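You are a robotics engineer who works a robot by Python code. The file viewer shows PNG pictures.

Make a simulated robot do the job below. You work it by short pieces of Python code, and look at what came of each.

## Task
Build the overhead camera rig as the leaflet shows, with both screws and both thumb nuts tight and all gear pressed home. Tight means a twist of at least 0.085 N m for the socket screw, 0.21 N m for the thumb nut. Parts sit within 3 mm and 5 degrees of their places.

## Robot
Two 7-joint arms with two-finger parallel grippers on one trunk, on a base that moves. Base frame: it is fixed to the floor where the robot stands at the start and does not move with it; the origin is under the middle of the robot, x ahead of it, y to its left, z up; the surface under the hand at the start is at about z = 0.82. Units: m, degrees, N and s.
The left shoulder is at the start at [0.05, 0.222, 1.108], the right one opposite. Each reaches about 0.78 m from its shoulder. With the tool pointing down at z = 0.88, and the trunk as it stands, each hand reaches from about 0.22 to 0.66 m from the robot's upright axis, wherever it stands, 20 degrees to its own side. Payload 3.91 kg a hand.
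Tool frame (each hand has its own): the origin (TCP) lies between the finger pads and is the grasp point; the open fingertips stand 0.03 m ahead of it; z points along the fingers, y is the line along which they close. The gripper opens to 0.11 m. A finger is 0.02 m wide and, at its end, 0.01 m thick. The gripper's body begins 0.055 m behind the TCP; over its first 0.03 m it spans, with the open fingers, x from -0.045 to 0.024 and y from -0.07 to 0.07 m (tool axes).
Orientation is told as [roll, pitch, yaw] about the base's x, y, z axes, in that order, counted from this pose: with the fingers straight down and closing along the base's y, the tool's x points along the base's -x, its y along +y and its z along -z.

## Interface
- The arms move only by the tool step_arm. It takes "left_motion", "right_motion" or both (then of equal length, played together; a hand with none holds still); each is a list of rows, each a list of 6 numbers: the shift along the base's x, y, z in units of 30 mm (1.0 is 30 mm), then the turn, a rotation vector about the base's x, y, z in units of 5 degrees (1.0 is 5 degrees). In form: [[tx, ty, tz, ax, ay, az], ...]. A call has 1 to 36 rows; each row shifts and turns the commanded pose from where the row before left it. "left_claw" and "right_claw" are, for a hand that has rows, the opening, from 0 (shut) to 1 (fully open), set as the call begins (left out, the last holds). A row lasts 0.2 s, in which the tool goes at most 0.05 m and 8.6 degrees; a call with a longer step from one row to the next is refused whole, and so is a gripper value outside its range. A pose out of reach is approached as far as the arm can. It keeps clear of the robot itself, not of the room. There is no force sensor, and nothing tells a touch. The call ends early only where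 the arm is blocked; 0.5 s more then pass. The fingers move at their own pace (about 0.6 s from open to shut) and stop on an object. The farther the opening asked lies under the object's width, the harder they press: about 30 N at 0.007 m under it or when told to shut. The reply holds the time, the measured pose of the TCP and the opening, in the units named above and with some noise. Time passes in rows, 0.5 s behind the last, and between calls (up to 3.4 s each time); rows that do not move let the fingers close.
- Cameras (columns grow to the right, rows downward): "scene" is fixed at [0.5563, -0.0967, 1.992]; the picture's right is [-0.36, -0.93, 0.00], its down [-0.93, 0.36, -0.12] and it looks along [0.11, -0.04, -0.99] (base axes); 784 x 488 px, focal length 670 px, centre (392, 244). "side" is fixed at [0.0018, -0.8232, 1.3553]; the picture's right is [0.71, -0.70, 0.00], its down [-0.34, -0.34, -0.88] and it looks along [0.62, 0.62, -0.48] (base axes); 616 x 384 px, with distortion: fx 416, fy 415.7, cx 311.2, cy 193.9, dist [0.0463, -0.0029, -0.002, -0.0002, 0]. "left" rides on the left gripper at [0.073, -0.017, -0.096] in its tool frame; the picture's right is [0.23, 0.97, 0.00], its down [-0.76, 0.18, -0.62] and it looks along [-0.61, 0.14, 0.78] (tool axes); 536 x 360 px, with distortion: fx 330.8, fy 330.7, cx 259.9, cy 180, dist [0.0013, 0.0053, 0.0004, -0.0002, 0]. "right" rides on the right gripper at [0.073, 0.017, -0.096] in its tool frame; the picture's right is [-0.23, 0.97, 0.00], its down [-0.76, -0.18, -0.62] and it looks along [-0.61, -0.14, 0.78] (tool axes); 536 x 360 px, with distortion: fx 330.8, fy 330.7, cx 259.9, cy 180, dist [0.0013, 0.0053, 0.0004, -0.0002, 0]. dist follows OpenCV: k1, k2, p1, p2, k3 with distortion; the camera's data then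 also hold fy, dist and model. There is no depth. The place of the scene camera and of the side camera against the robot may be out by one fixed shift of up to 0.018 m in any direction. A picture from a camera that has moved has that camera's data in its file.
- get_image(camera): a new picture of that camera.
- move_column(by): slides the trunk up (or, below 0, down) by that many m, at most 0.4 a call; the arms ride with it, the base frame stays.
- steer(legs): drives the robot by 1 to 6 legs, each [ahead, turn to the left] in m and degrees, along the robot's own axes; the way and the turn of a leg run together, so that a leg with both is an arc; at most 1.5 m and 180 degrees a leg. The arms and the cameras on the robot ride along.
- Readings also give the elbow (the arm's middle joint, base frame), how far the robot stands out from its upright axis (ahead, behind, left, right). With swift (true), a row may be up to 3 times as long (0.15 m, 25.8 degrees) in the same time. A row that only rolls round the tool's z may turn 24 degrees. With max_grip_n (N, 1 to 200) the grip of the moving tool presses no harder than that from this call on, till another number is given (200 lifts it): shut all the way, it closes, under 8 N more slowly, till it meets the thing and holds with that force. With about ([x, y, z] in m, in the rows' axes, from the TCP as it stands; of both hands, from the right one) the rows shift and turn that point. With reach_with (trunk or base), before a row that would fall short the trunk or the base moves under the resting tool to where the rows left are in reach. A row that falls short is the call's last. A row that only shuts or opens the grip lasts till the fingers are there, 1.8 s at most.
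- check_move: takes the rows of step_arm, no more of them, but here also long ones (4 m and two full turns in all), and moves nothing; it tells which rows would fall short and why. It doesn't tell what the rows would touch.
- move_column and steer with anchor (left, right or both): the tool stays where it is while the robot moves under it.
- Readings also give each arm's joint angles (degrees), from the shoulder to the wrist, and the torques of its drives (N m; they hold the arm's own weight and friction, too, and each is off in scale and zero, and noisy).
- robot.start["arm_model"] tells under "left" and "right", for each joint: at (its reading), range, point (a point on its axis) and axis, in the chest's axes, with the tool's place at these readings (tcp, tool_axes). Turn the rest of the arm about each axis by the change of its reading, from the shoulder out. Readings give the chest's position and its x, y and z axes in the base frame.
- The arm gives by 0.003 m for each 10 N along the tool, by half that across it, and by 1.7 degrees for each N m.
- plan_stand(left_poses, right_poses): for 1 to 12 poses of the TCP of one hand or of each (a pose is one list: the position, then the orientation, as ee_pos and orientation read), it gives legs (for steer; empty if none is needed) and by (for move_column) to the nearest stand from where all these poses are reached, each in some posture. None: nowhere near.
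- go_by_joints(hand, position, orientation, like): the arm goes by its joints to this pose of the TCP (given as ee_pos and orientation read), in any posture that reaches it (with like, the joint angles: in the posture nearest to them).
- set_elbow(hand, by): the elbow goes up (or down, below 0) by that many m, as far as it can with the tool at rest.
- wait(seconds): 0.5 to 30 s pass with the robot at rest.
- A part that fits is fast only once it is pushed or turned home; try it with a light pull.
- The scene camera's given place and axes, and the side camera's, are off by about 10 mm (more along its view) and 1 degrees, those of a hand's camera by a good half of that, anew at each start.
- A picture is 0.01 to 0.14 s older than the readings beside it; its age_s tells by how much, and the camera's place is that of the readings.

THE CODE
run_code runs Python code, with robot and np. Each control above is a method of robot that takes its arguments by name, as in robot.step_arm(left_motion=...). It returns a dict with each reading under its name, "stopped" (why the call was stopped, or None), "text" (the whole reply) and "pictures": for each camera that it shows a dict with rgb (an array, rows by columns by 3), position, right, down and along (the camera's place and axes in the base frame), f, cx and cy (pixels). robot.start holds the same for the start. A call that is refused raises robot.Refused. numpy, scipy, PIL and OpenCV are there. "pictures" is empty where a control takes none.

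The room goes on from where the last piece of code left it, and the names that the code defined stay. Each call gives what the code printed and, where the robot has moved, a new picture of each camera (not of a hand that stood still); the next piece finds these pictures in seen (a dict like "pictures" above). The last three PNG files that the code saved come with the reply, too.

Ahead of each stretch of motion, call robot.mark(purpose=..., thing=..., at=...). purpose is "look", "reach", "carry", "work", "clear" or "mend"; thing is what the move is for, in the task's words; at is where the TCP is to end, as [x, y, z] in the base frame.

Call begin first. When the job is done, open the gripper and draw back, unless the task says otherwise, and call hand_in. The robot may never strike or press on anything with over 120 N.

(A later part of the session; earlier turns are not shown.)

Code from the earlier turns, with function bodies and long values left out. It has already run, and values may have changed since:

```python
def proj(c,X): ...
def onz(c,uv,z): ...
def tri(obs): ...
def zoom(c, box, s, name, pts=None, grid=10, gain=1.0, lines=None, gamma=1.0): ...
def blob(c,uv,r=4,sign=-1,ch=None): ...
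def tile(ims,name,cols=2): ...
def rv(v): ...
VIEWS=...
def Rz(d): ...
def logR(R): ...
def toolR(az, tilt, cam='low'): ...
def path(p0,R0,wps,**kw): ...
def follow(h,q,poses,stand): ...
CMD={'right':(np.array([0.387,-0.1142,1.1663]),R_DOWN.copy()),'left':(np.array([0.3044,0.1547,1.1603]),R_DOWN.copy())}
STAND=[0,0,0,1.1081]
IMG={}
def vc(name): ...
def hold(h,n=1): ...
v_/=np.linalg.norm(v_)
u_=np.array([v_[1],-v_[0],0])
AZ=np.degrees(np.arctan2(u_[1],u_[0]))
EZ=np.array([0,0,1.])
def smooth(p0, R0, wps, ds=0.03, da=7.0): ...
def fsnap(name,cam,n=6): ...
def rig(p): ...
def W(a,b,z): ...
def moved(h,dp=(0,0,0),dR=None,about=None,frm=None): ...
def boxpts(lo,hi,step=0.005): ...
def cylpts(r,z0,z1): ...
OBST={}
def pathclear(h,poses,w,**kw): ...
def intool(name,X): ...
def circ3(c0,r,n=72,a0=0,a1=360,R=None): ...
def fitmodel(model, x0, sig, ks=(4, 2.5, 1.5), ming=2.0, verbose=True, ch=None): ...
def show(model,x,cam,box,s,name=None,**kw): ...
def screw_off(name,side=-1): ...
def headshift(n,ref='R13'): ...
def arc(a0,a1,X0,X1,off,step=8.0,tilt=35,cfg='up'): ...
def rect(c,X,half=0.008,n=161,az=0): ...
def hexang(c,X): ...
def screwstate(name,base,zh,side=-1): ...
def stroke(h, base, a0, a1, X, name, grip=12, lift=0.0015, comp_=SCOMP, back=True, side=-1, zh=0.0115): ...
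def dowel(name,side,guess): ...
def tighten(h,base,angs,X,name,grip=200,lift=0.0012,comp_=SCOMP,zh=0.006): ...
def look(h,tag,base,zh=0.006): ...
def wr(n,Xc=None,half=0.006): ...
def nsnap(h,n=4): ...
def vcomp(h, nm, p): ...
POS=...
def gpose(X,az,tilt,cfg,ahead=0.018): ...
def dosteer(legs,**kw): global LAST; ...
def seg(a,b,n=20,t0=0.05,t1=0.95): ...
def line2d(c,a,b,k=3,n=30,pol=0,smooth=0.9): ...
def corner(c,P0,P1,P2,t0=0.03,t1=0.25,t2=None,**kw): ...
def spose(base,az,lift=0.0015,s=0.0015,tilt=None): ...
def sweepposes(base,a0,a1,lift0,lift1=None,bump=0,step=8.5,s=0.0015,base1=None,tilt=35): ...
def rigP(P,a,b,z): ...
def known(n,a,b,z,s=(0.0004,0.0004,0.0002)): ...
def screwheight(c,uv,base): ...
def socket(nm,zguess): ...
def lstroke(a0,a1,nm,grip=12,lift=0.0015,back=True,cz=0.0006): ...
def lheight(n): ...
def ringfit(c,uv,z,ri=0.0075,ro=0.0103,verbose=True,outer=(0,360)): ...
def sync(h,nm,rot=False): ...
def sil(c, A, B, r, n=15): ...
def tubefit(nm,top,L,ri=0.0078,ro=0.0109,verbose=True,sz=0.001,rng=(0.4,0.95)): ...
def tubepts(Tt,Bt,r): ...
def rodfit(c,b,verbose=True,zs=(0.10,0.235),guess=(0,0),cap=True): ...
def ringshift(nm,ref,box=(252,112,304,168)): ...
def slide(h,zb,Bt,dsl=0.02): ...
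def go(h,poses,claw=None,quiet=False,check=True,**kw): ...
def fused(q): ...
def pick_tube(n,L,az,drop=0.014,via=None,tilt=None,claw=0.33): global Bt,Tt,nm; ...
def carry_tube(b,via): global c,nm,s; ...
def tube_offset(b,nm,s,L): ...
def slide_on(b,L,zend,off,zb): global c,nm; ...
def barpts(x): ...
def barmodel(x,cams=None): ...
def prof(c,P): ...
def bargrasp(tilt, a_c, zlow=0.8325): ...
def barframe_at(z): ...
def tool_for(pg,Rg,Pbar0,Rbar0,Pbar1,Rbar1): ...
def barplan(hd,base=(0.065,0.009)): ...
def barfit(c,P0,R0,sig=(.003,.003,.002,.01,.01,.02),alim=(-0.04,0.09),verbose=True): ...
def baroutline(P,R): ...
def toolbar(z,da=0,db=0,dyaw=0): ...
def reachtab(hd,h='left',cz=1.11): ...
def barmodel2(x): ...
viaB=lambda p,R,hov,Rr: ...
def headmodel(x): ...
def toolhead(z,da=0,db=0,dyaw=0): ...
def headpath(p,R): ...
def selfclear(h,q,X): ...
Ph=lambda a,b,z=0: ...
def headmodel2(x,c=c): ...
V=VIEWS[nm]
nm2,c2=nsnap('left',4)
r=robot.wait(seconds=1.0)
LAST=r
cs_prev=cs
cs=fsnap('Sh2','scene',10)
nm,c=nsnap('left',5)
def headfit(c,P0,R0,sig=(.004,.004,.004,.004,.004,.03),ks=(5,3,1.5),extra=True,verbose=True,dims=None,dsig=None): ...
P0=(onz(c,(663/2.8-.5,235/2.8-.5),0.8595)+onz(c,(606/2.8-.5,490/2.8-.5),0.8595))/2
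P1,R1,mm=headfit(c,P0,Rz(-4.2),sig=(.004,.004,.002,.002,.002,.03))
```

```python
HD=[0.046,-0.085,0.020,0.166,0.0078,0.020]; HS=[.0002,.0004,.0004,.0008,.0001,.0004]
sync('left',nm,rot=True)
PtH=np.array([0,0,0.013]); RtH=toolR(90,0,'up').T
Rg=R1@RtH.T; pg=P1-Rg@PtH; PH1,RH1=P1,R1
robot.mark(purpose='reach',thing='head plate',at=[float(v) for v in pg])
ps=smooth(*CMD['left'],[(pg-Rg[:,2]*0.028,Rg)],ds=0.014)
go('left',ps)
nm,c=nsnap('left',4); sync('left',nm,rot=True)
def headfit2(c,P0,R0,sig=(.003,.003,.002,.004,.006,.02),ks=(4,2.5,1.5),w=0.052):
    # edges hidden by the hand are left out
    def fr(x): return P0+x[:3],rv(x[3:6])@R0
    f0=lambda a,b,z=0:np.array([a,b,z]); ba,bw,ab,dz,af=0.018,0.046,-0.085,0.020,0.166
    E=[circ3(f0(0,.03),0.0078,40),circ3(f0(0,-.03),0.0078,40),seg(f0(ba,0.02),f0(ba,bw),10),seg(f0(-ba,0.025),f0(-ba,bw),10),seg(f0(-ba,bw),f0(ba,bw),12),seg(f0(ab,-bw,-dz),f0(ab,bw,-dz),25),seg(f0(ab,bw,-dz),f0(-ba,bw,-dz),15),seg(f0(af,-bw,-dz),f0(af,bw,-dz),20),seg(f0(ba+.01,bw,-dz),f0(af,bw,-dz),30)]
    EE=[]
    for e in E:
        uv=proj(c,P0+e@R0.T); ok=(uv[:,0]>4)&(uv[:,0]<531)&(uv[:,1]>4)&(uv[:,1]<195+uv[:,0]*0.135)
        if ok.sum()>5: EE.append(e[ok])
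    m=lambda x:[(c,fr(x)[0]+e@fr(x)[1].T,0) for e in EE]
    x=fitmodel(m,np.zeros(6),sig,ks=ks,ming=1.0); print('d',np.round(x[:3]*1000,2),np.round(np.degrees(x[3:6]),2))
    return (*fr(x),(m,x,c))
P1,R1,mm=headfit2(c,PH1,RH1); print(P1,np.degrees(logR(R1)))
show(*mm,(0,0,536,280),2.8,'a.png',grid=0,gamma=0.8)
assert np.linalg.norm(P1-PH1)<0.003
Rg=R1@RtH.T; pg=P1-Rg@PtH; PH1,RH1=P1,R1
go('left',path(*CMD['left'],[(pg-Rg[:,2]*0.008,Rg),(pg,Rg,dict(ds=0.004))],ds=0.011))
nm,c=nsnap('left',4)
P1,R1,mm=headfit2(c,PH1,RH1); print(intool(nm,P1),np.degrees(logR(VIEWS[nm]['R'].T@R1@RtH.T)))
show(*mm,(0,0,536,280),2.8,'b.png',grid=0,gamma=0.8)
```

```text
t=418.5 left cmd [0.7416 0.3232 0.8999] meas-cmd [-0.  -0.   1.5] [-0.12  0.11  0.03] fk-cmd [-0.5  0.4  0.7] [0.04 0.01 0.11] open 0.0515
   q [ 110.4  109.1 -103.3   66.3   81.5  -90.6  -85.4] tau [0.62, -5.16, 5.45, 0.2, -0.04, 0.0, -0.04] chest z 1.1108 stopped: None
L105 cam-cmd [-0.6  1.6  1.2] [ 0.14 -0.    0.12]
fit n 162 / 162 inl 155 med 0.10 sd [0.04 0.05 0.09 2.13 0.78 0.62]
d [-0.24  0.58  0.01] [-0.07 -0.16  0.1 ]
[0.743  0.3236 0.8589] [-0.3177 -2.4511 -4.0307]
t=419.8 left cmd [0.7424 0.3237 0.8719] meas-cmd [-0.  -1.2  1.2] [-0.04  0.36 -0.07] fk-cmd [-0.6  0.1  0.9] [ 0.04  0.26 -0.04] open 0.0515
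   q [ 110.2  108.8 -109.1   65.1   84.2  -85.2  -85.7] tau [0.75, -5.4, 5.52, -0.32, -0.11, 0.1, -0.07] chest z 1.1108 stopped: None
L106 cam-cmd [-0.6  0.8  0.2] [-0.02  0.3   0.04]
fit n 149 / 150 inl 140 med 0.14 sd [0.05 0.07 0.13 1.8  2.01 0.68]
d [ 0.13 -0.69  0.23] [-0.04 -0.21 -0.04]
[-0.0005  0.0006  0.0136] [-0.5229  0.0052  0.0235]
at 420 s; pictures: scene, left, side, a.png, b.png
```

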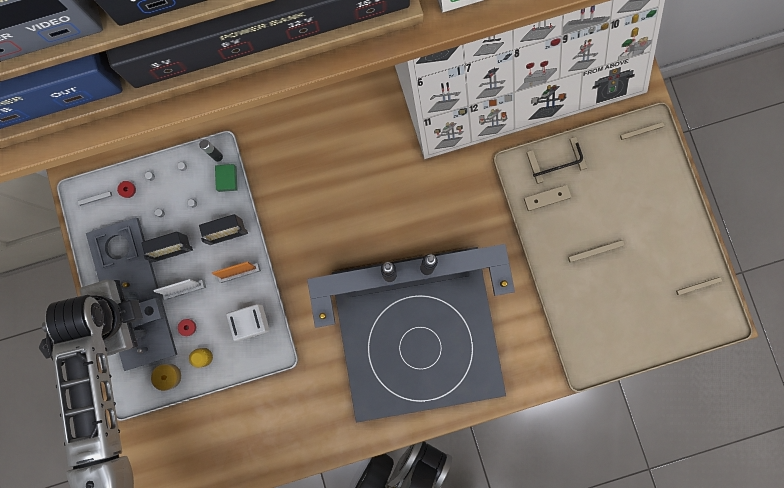

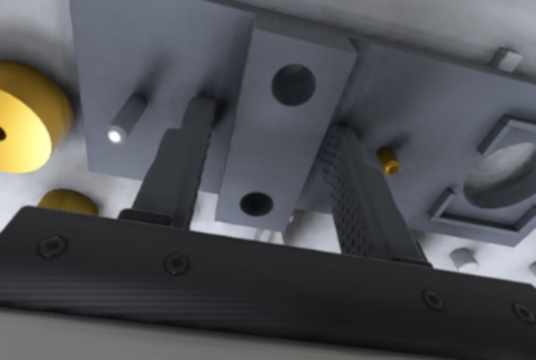

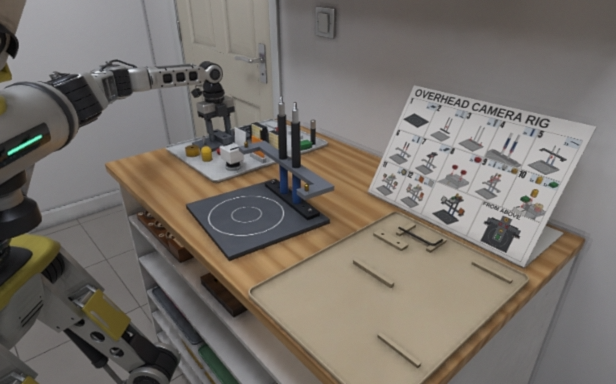

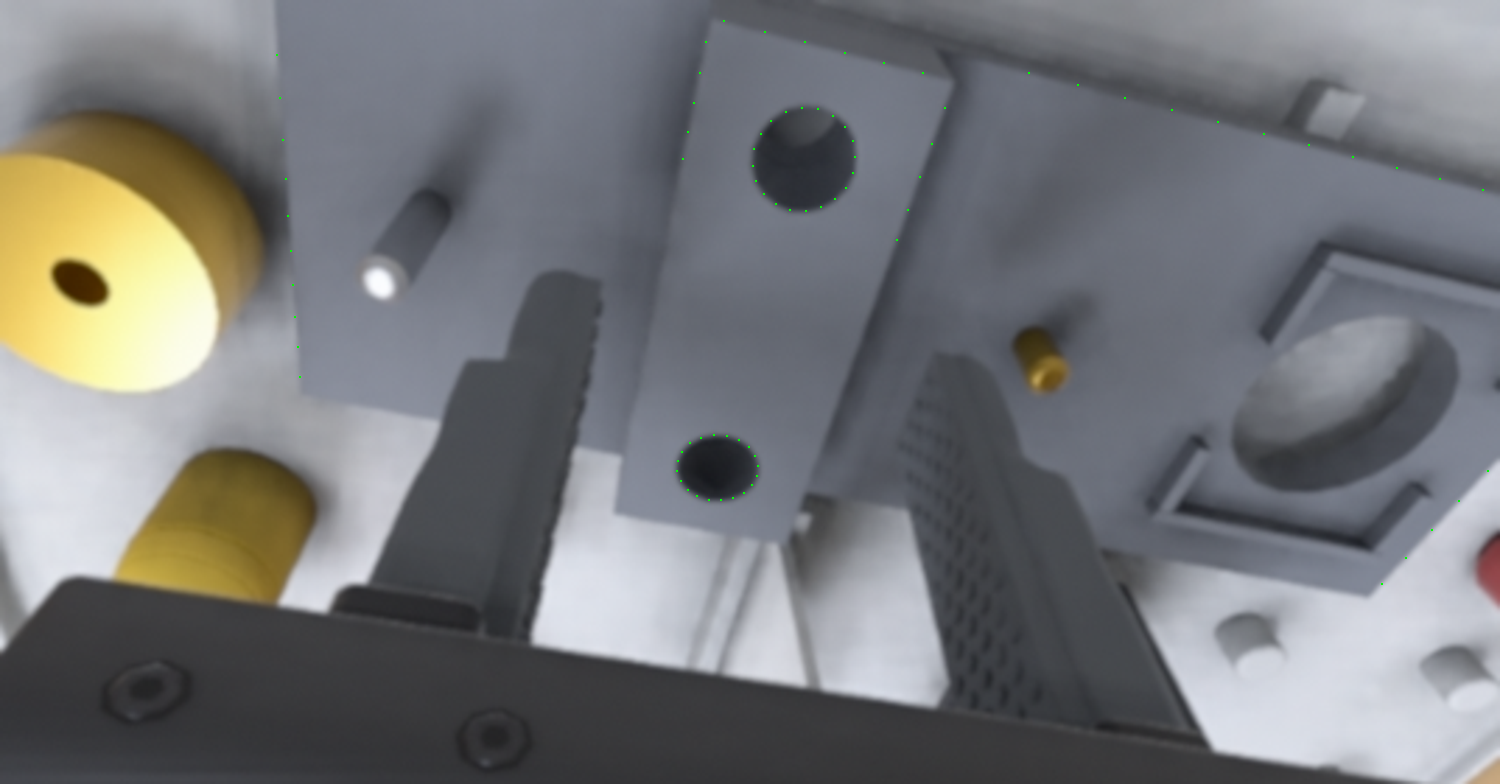

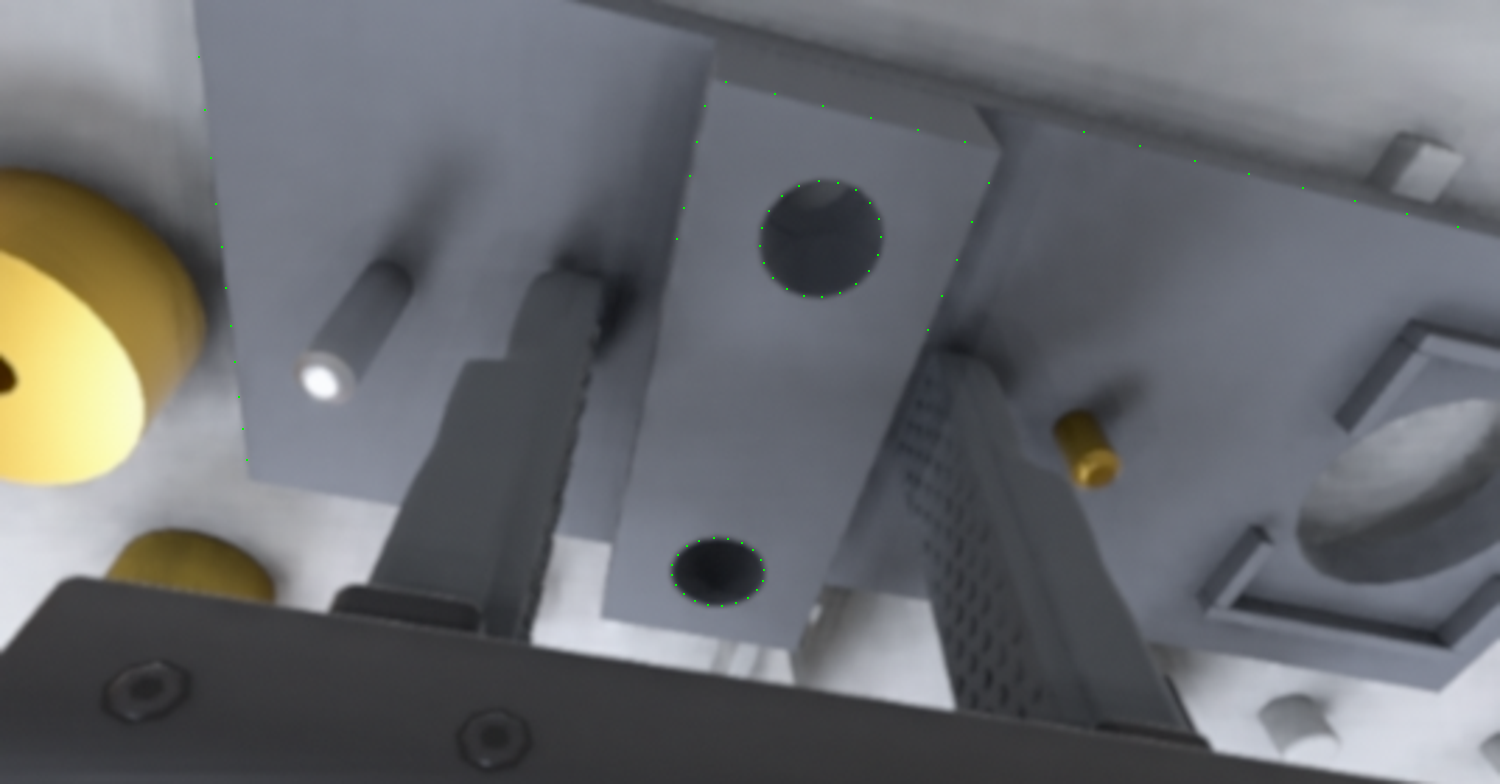

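```python
go('left',hold('left'),claw=0,max_grip_n=200)
if LAST['left_opening']>0.038: go('left',hold('left'))
assert 0.032<LAST['left_opening']<0.038
robot.mark(purpose='carry',thing='head plate',at=[float(v) for v in W(0,0,0.2475+0.013)])
Rlev=toolR(-4.0+90,0,'up')
p,R=CMD['left']
go('left',path(p,R,[(p+EZ*0.012,R,dict(ds=0.006)),(p+EZ*0.08+[0,0.004,0],Rlev)],ds=0.02))
for k in('headplate','headblock','headpin'): del OBST[k]
nm,c=nsnap('left',5); V=VIEWS[nm]
P1,R1,mm=headfit2(c,V['p']+V['R']@[-0.0005,0,0.0136],V['R']@RtH,sig=(.002,.002,.002,.02,.03,.01)); print(intool(nm,P1),np.degrees(logR(V['R'].T@R1@RtH.T)),np.degrees(logR(R1)))
show(*mm,(0,0,536,280),2.8,'a.png',grid=0,gamma=0.8)
cd=fsnap('Dx','side',10)
zoom(cd,(170,85,280,160),12,'b.png',grid=5,gamma=0.8,pts=proj(cd,[P1+R1@[a,-.046,z] for a in(-.085,-.018,.018,.166) for z in(0,-.02,-.03)]))
```

```text
t=420.6 left cmd [0.7424 0.3237 0.8719] meas-cmd [-0.  -1.2  1.2] [-0.04  0.36 -0.07] fk-cmd [-0.3  0.1  0.9] [ 0.02  0.16 -0.04] open 0.0357
   q [ 110.2  108.8 -109.1   65.1   84.2  -85.1  -85.7] tau [0.8, -5.08, 5.72, -0.09, -0.13, 0.12, -0.01] chest z 1.1108 stopped: None
t=422.5 left cmd [0.7424 0.3277 0.9519] meas-cmd [-1.1 -1.   0.9] [0.21 0.09 0.  ] fk-cmd [-2.   0.6  0.7] [0.28 0.03 0.08] open 0.0357
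   q [ 107.   106.1  -91.6   63.    78.7 -101.   -87.2] tau [0.87, -5.42, 6.13, 0.32, -0.16, 0.03, -0.05] chest z 1.1108 stopped: None
L107 cam-cmd [-1.4  0.1  0.8] [ 0.21 -0.06  0.05]
fit n 146 / 150 inl 131 med 0.14 sd [0.05 0.08 0.14 2.09 1.98 0.71]
d [-0.02 -0.19 -0.05] [-0.09 -0.4  -0.08]
[-0.0007 -0.      0.0137] [-0.4063 -0.0591  0.0813] [ 0.1583 -0.3769 -4.0385]
at 422 s; pictures: scene, left, side, a.png, b.png
```

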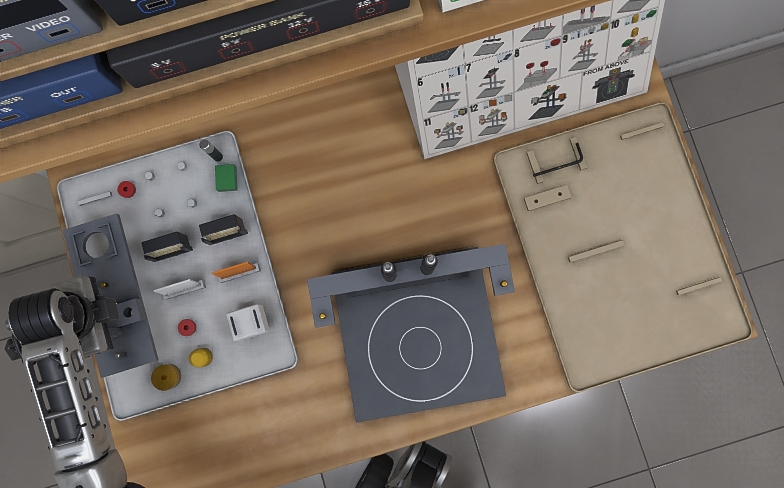

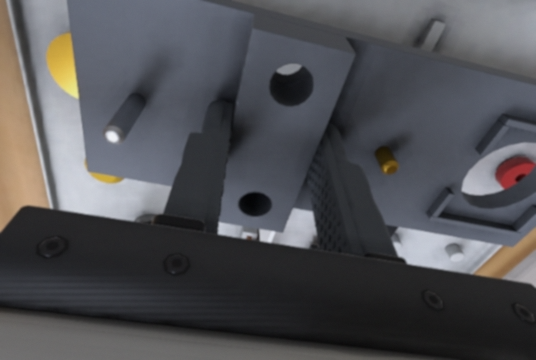

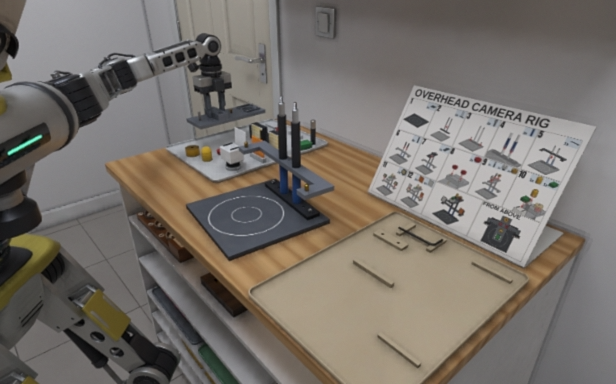

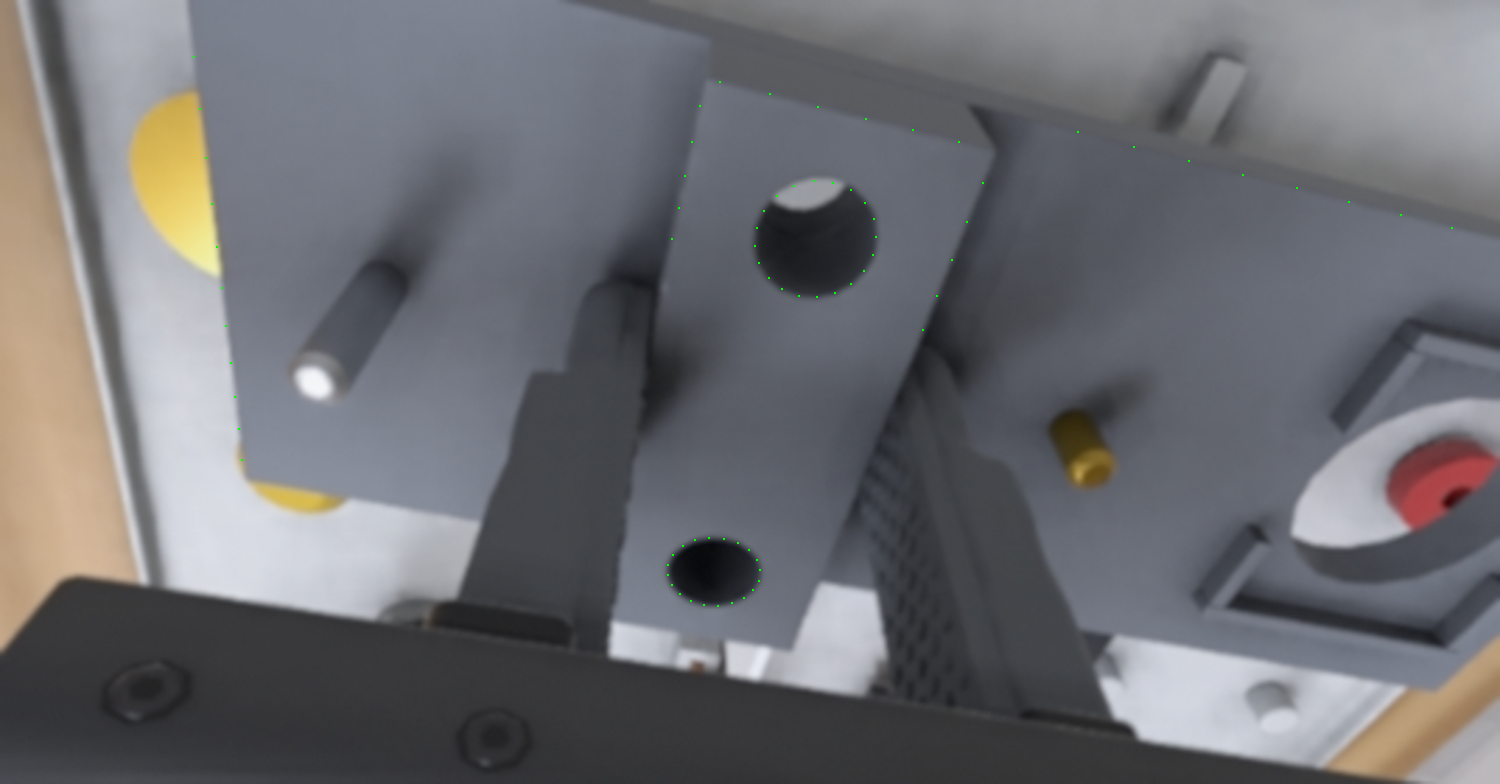

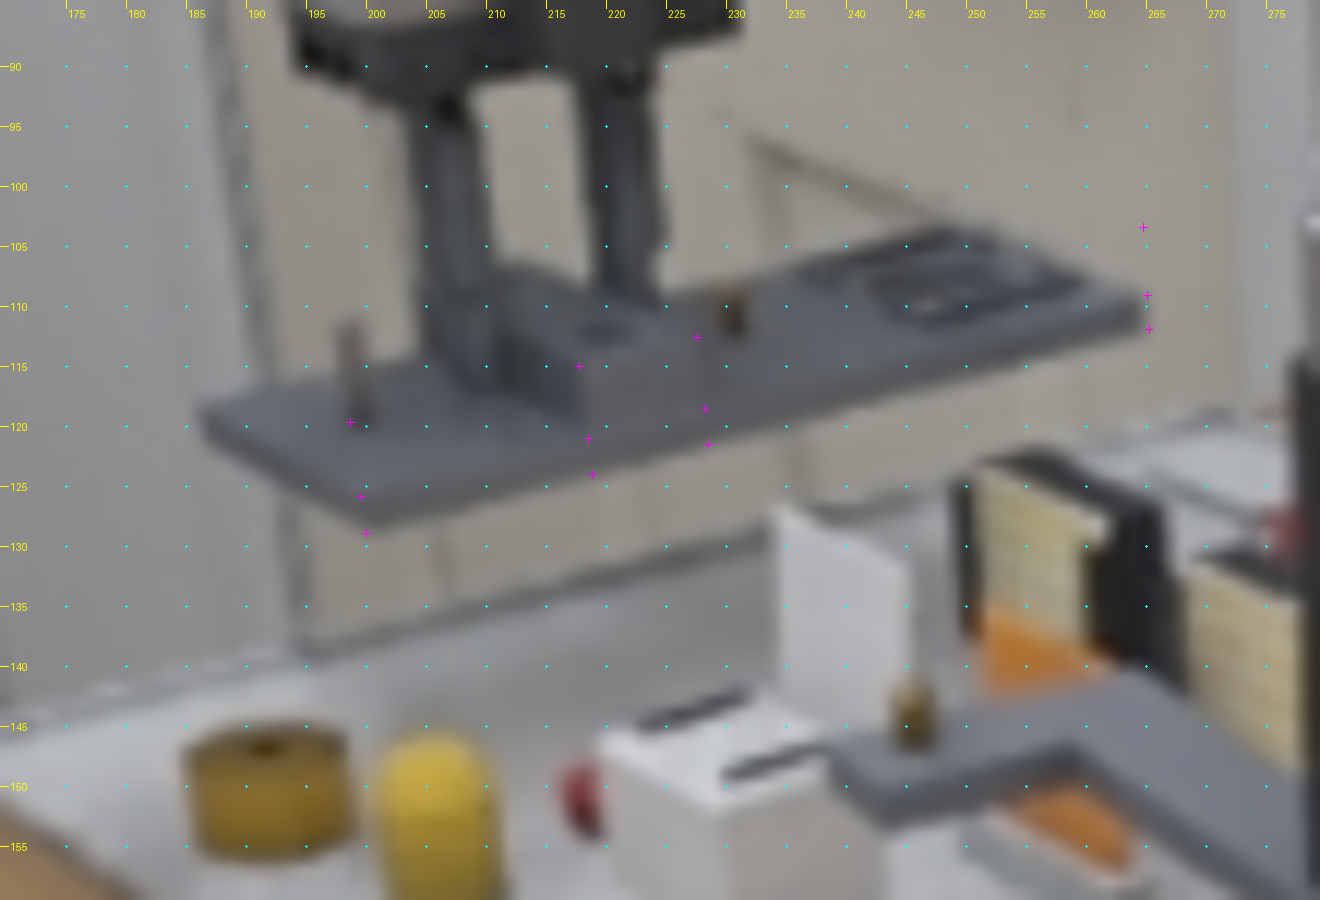

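```python
HV={'L104':None}; 
PtH=np.array([-0.0006,0,0.0137]); RtH=rv(np.radians([-0.2,0,0.04]))@toolR(90,0,'up').T
headloc=np.vstack([boxpts([-.085,-.046,-.030],[.166,.046,-.020],0.007),boxpts([-.018,-.046,-.03],[.018,.046,0],0.007),cylpts(0.004,-0.02,0.01)+[-0.061,0,0],cylpts(0.005,-0.02,-0.008)+[0.057,0,0]]); heldH=PtH+headloc@RtH.T
nHead=nm; sync('left',nm,rot=True); p,R=CMD['left']
hov,Rv=toolhead(0.263+0.030+0.010,-0.0005,0)
B=smooth(p,R,[(p+[-0.02,-0.02,0.06],Rz(22)@R),(np.array([0.68,0.18,1.09]),Rz(85)@R),(hov+v_*0.12+EZ*0.012,Rz(150)@R),(hov+v_*0.03+EZ*0.008,Rv),(hov,Rv)],ds=0.03,da=6.5)
Q2,E2=follow('left',np.array(LAST['left_joint angles']),B,STAND)
cl=pathclear('left',B,0.036,held=heldH); print(len(B),E2.max(),cl,min(selfclear('left',q,pp+heldH@RR.T) for (pp,RR),q in zip(B,Q2)),np.round(Q2[-1])); assert cl[0][0]>0.008
go('left',B)
nm,c=nsnap('left',5); V=VIEWS[nm]; cs=fsnap('Sx','scene',8); cd=fsnap('Dx','side',10)
P1,R1,mm=headfit2(c,V['p']+V['R']@PtH,V['R']@RtH,sig=(.002,.002,.002,.02,.03,.01)); print(rig(P1),intool(nm,P1),np.degrees(logR(R1@Rz(AZ+180).T)))
def headoutline(P,R,z=-0.02): return [P+R@[a,b,z] for a,b in((-.085,-.046),(.166,-.046),(.166,.046),(-.085,.046),(-.085,-.046))]
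zoom(cd,(200,40,350,130),10,'b.png',grid=0,gamma=0.8,lines=[proj(cd,headoutline(P1,R1,z)) for z in(-.02,-.03)],pts=proj(cd,[W(0,b,.263) for b in(.03,-.03)]))
zoom(cs,(340,180,500,400),5,'a.png',grid=0,gamma=0.8,lines=[proj(cs,headoutline(P1,R1))])
```

```text
28 0.00014099672850951292 ((0.0101, 'held', 'rodL'), 27) 0.114 [-34. 140.  39.  72. 129. -96. 144.]
t=428.6 left cmd [ 0.635  -0.1395  1.148 ] meas-cmd [ 1.3 -0.8 -0. ] [ 0.23 -0.36 -0.28] fk-cmd [1.5 0.3 0.3] [ 0.27 -0.34 -0.18] open 0.0357
   q [-33.8 140.   37.5  72.2 129.5 -94.8 143.3] tau [12.2, 4.55, 4.83, -4.44, -0.01, 0.05, -0.06] chest z 1.114 stopped: None
L108 cam-cmd [2.1 1.6 0.4] [ 0.2  -0.42 -0.14]
fit n 146 / 150 inl 140 med 0.13 sd [0.04 0.1  0.19 2.36 2.6  0.78]
d [-0.05 -0.08  0.39] [ 0.08  0.21 -0.02]
[  1.09   0.59 303.57] [-0.0005  0.      0.0133] [ 0.3107 -0.1656 -0.2165]
at 429 s; pictures: scene, left, side, b.png, a.png
```

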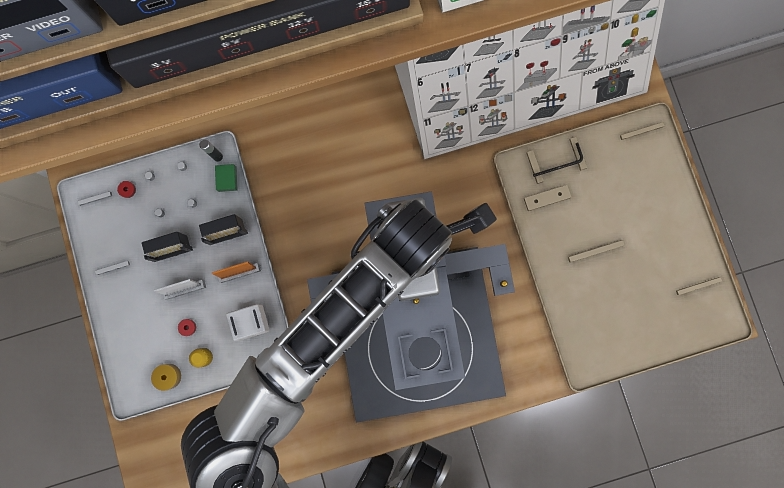

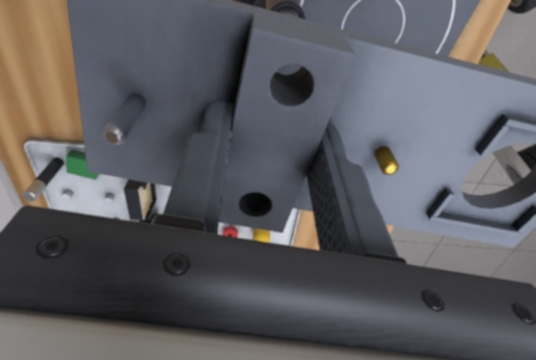

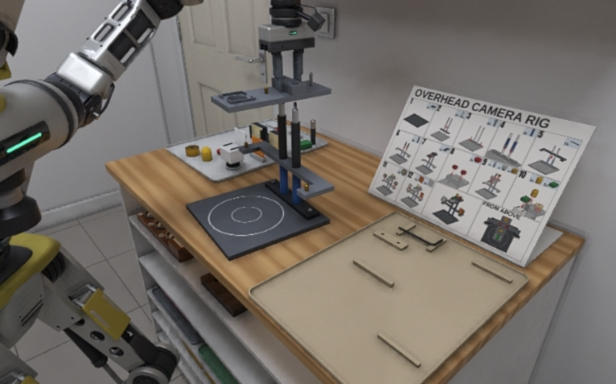

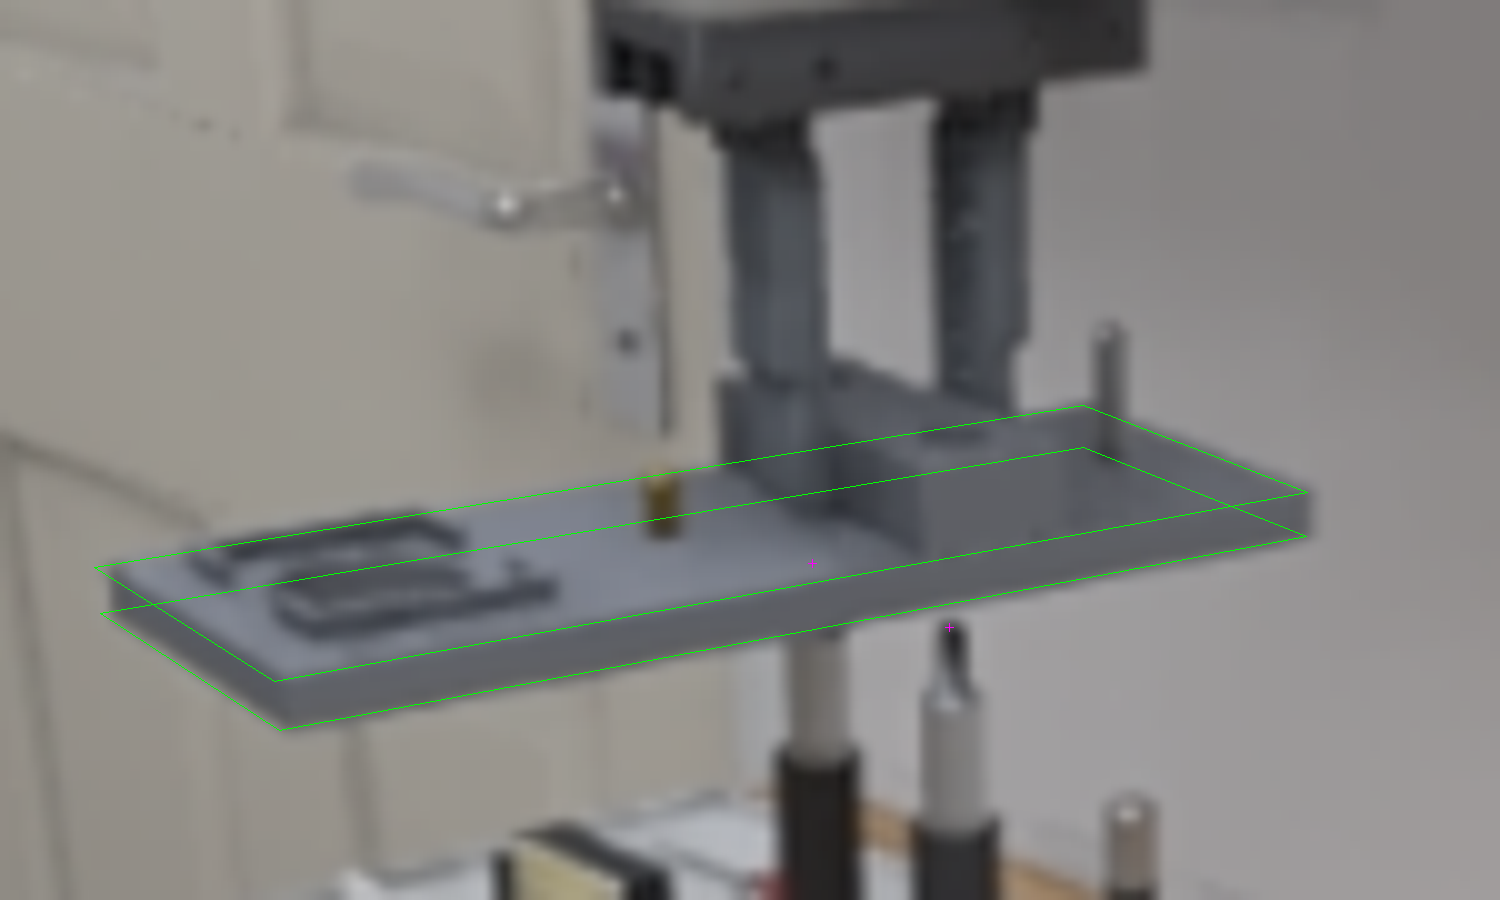

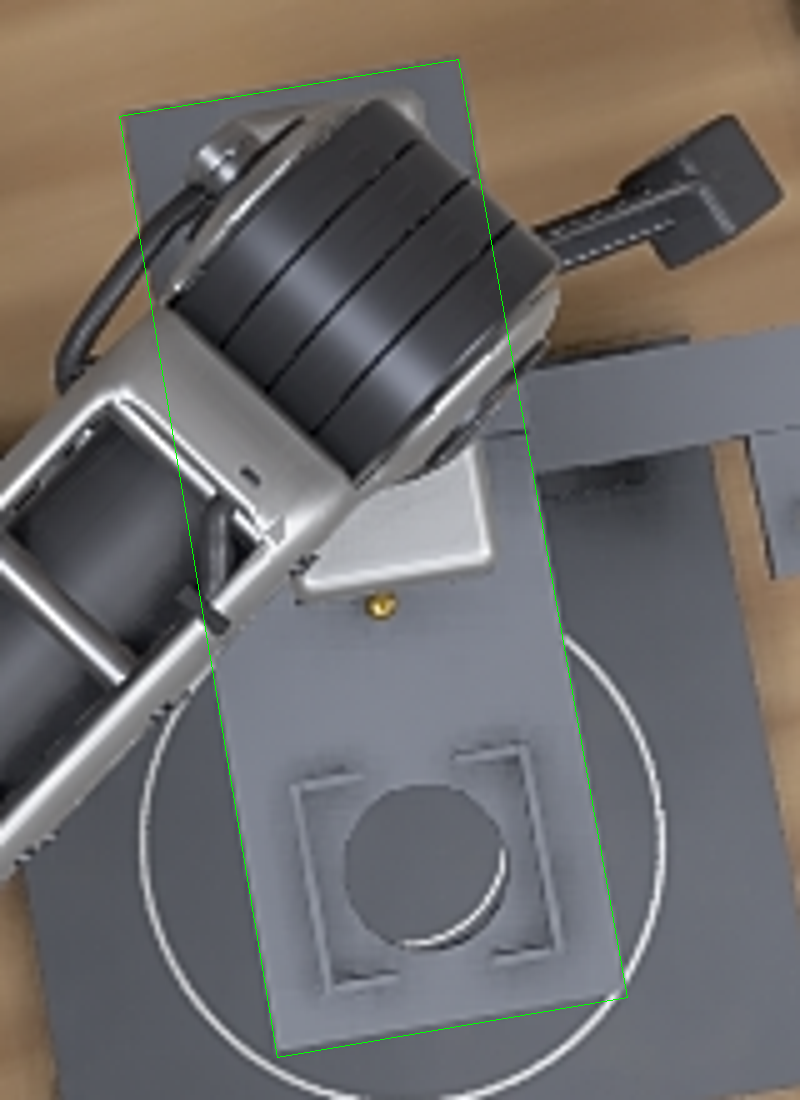

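```python
def headfix(cs,cd,P0,R0,verbose=True):
    def fr(x): return P0+x[:3],rv(x[3:6])@R0
    def m(x):
        P,R=fr(x); f=lambda a,b,z=-0.02:P+R@np.array([a,b,z]); ab,af,bw=x[6:9]
        S_=[seg(f(ab,-bw),f(ab,bw),25),seg(f(af,-bw),f(af,bw),25),seg(f(0.04,bw),f(af,bw),30),seg(f(0.075,-bw),f(af,-bw),25),seg(f(ab,bw),f(-0.06,bw),8),seg(f(ab,-bw),f(-0.06,-bw),8)]
        D_=[seg(f(ab,bw,-.03),f(-0.03,bw,-.03),15),seg(f(0.06,bw,-.03),f(af,bw,-.03),25),seg(f(af,-bw,-.03),f(af,bw,-.03),15),seg(f(af,-bw,-.02),f(af,-bw,-.03),5),seg(f(ab,bw,-.02),f(ab,bw,-.03),5),seg(f(ab,-0.02,-.02),f(ab,bw,-.02),10)]
        return [(cs,e,0) for e in S_]+[(cd,e,0) for e in D_]
    x=fitmodel(m,[0,0,0,0,0,0,-0.085,0.165,0.046],[.002,.002,.002,.005,.005,.01,.0003,.0003,.0005],ks=(2,1.5,1.2),verbose=verbose); print(np.round(x[6:]*1000,2)); return (*fr(x),(m,x))
P2,R2,m2=headfix(cs,cd,P1,R1); print(rig(P2),np.degrees(logR(R2@Rz(AZ+180).T)))
print([rig(P2+R2@[0,b,-0.03]) for b in(-.03,.03)])
# rod radius from the close right-hand view
for n_ in('R87',):
    c_=vc(n_); m=lambda x:[(c_,s_,0) for s_ in sil(c_,W(x[0],x[1],0.20),W(x[0],x[1],0.242),x[2],30)]
    x=fitmodel(m,[0,-0.03,0.0072],[.001,.0003,.001],ks=(5,3,2)); print(x)
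```

```text
fit n 193 / 196 inl 193 med 0.10 sd [0.53 0.21 0.32 6.94 2.45 1.02 0.57 0.53 0.08]
[-85.3  165.19  46.03]
[  1.78  -0.09 303.52] [ 0.8179 -0.3622 -0.3027]
[array([  2.04,  30.36, 273.98]), array([  1.73, -29.63, 273.07])]
fit n 59 / 60 inl 54 med 0.16 sd [0.12 0.3  0.06]
[-0.0004 -0.03    0.0076]
at 429 s; pictures: none, as the robot has not moved
```

```python
dR=rv(np.radians([-0.3,0.25,0.25])); dxy=-u_*0.0017-v_*0.0005; ab_=P1-EZ*0.03
go('left',path(*CMD['left'],[moved('left',dxy-EZ*0.006,dR,about=ab_),moved('left',dxy-EZ*0.023,dR,about=ab_)],ds=0.006))
nm,c=nsnap('left',6); V=VIEWS[nm]; cs=fsnap('Sx','scene',8); cd=fsnap('Dx','side',10)
P1,R1,mm=headfit2(c,V['p']+V['R']@PtH,V['R']@RtH,sig=(.002,.002,.002,.02,.03,.01)); print(rig(P1),intool(nm,P1),np.degrees(logR(R1@Rz(AZ+180).T)))
P2,R2,m2=headfix(cs,cd,P1,R1); print(rig(P2),np.degrees(logR(R2@Rz(AZ+180).T)))
zt=rig(P1)[2]/1000-0.263
zoom(c,(240,0,340,130),10,'a.png',grid=0,gamma=0.6,lines=[proj(c,circ3(P1+R1@[0,0.03,-zt],0.003,40,0,359))])
```

```text
t=430.1 left cmd [ 0.6334 -0.1394  1.1251] meas-cmd [ 1.7 -1.7 -1.1] [ 0.32 -0.15 -0.53] fk-cmd [ 2.1  0.2 -0.8] [ 0.38 -0.03 -0.47] open 0.0357
   q [-34.6 138.3  36.6  75.8 128.9 -91.5 144.5] tau [11.89, 4.85, 5.46, -5.12, -0.04, -0.05, -0.06] chest z 1.114 stopped: None
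L109 cam-cmd [ 0.9  0.  -0.7] [ 0.25  0.01 -0.43]
fit n 145 / 150 inl 143 med 0.13 sd [0.04 0.1  0.19 2.28 2.58 0.76]
d [-0.04 -0.11  0.44] [ 0.09  0.26 -0.03]
[ -0.46  -0.54 279.61] [-0.0005  0.      0.0133] [ 0.1079  0.4511 -0.2558]
fit n 192 / 196 inl 192 med 0.09 sd [0.49 0.21 0.32 7.21 2.5  1.04 0.52 0.48 0.08]
[-85.35 165.17  45.99]
[  0.55  -1.06 279.55] [ 0.4774  0.2201 -0.3437]
at 430 s; pictures: scene, left, side, a.png
```

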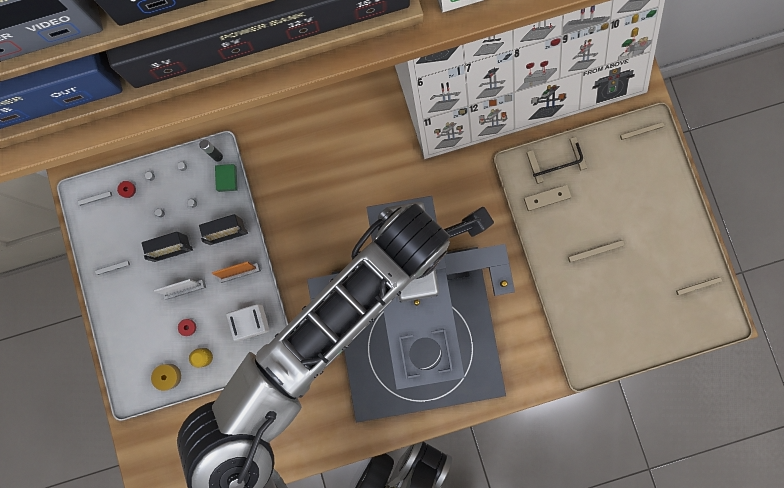

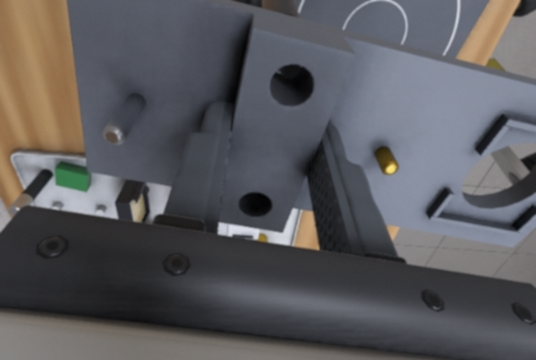

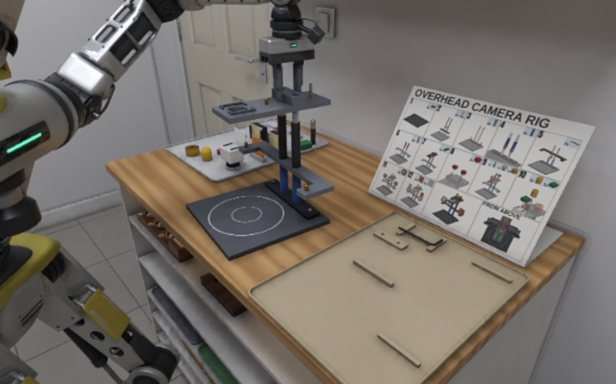

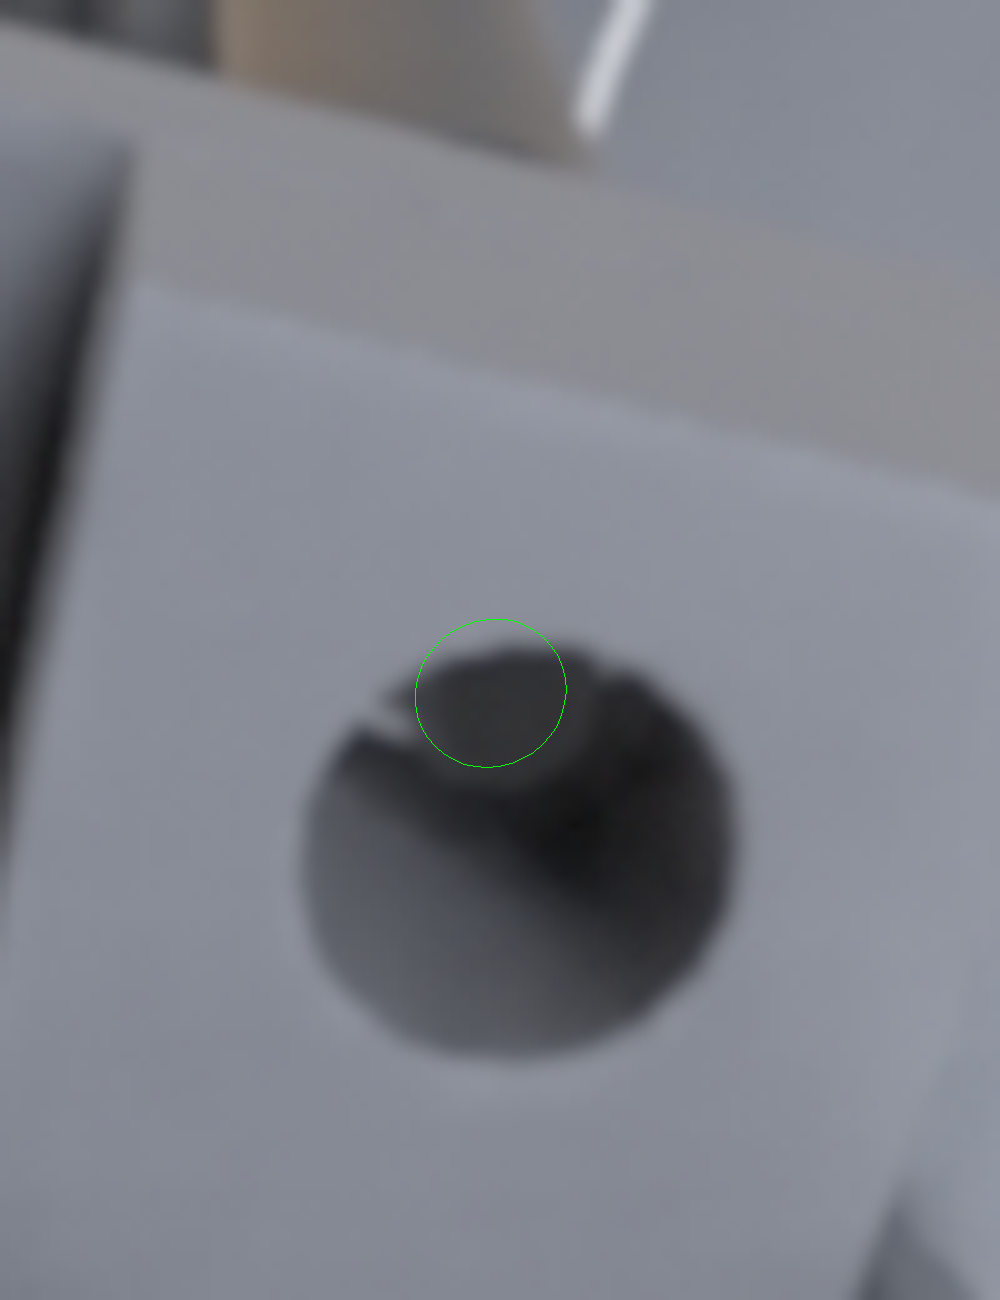

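```python
dR=rv(np.radians([-0.2,-0.15,0.35])); dxy=v_*0.0005-u_*0.0001; ab_=P1-EZ*0.03
go('left',path(*CMD['left'],[moved('left',dxy-EZ*0.001,dR,about=ab_),moved('left',dxy-EZ*0.016,dR,about=ab_)],ds=0.003))
nm,c=nsnap('left',6); V=VIEWS[nm]; cs=fsnap('Sx','scene',8); cd=fsnap('Dx','side',10)
P1,R1,mm=headfit2(c,V['p']+V['R']@PtH,V['R']@RtH,sig=(.002,.002,.002,.02,.03,.01)); print(rig(P1),intool(nm,P1),np.degrees(logR(R1@Rz(AZ+180).T)))
P2,R2,m2=headfix(cs,cd,P1,R1); print(rig(P2),np.degrees(logR(R2@Rz(AZ+180).T)))
zt=rig(P1)[2]/1000-0.263
zoom(c,(220,40,340,230),6,'a.png',grid=0,gamma=0.6,lines=[proj(c,circ3(P1+R1@[0,b,-zt],0.003,40,0,359)) for b in(.03,-.03)])
```

```text
t=431.7 left cmd [ 0.6333 -0.1387  1.1091] meas-cmd [ 2.1 -1.5 -2.6] [ 0.62 -0.02 -0.37] fk-cmd [ 1.5 -0.5 -1. ] [ 0.42 -0.03 -0.29] open 0.0357
   q [-35.  137.3  35.8  78.4 128.1 -88.9 146. ] tau [11.46, 4.59, 5.6, -4.5, -0.08, 0.09, 0.03] chest z 1.1139 stopped: None
L110 cam-cmd [ 1.2  0.8 -1.3] [ 0.51 -0.07 -0.35]
fit n 143 / 150 inl 140 med 0.13 sd [0.04 0.1  0.18 2.26 2.58 0.76]
d [-0.04 -0.1   0.39] [ 0.05  0.27 -0.03]
[ -0.63   0.15 262.77] [-0.0005  0.      0.0133] [0.067  0.3227 0.2344]
fit n 193 / 196 inl 192 med 0.09 sd [0.4  0.2  0.35 7.61 2.67 1.03 0.4  0.39 0.08]
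[-85.21 165.17  45.98]
[ -0.08  -0.74 263.42] [0.3826 0.1237 0.1549]
at 432 s; pictures: scene, left, side, a.png
```

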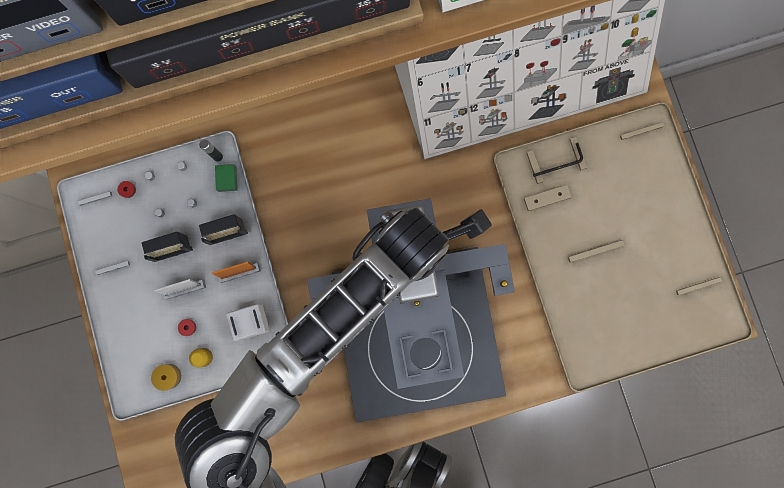

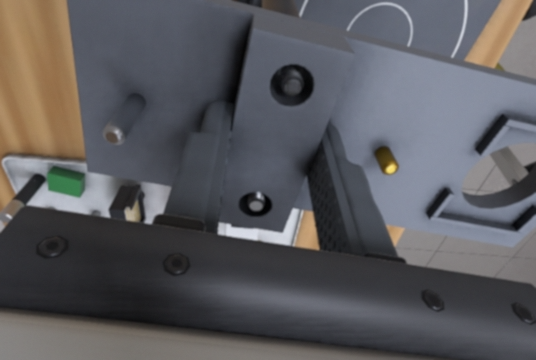

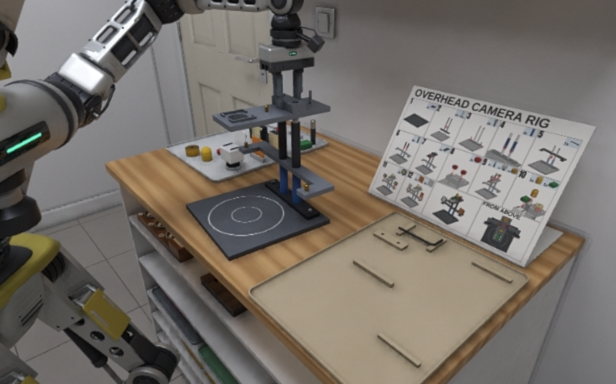

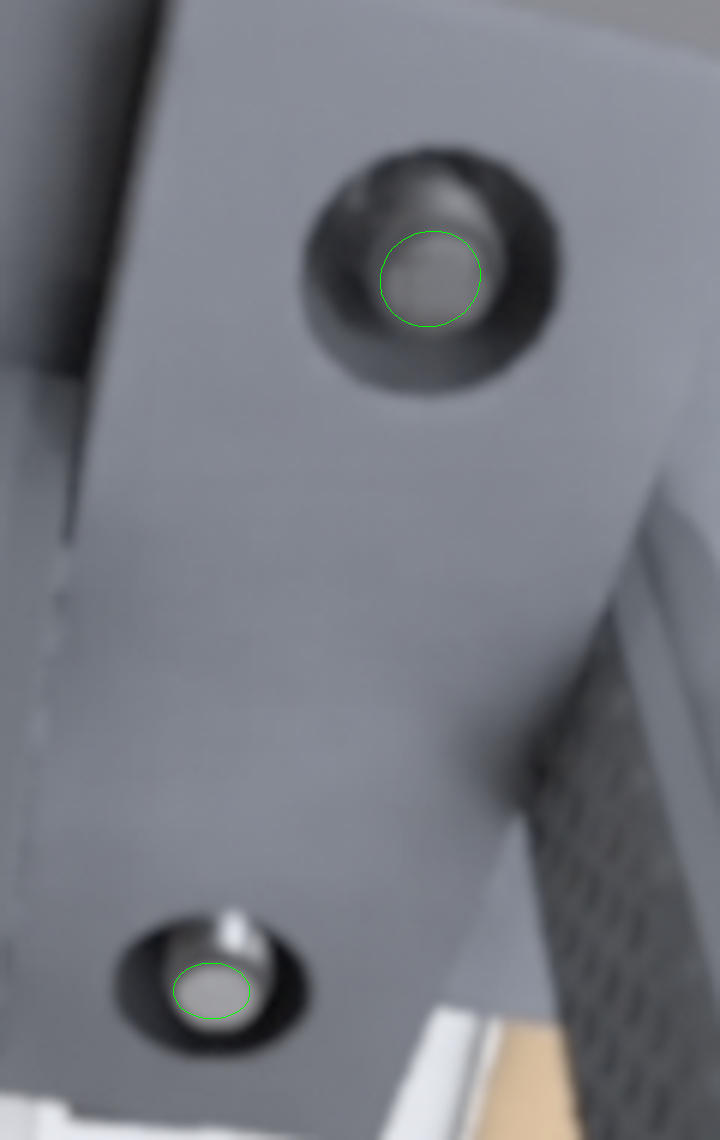

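```python
go('left',path(*CMD['left'],[moved('left',-EZ*0.0165)],ds=0.0035))
nm,c=nsnap('left',6); V=VIEWS[nm]; cs=fsnap('Sx','scene',8); cd=fsnap('Dx','side',10)
P1,R1,mm=headfit2(c,V['p']+V['R']@PtH,V['R']@RtH,sig=(.002,.002,.002,.02,.03,.01)); print(rig(P1),intool(nm,P1),np.degrees(logR(R1@Rz(AZ+180).T)))
P2,R2,m2=headfix(cs,cd,P1,R1); print(rig(P2),np.degrees(logR(R2@Rz(AZ+180).T)))
nSeat=nm
zoom(c,(220,40,340,240),6,'a.png',grid=0,gamma=0.6,lines=[proj(c,circ3(P1+R1@[0,b,0.0155],0.003,40,0,359)) for b in(.03,-.03)])
zoom(cd,(200,60,350,170),9,'b.png',grid=0,gamma=0.8)
```

```text
t=433.0 left cmd [ 0.6333 -0.1387  1.0926] meas-cmd [ 1.7 -0.5  1.7] [ 0.56 -0.31 -0.37] fk-cmd [ 1.5 -0.3  1.7] [ 0.54 -0.25 -0.37] open 0.0357
   q [-35.6 136.6  35.2  80.3 127.2 -86.9 146.7] tau [8.78, 4.77, 4.1, -3.72, 0.07, 0.21, 0.04] chest z 1.1141 stopped: None
L111 cam-cmd [2.1 1.  1.4] [ 0.64 -0.16 -0.32]
fit n 142 / 150 inl 116 med 0.26 sd [0.05 0.12 0.25 3.05 3.19 0.96]
d [ 0.07 -0.32  0.86] [ 0.02  0.59 -0.04]
[ -0.42   0.48 249.97] [-0.0003 -0.0001  0.0128] [0.1033 0.447  0.2037]
fit n 192 / 196 inl 191 med 0.10 sd [0.37 0.2  0.34 7.81 2.66 1.04 0.36 0.36 0.09]
[-85.17 165.18  46.01]
[ -0.51  -0.66 249.  ] [ 0.5027 -0.0581  0.1662]
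at 433 s; pictures: scene, left, side, a.png, b.png
```

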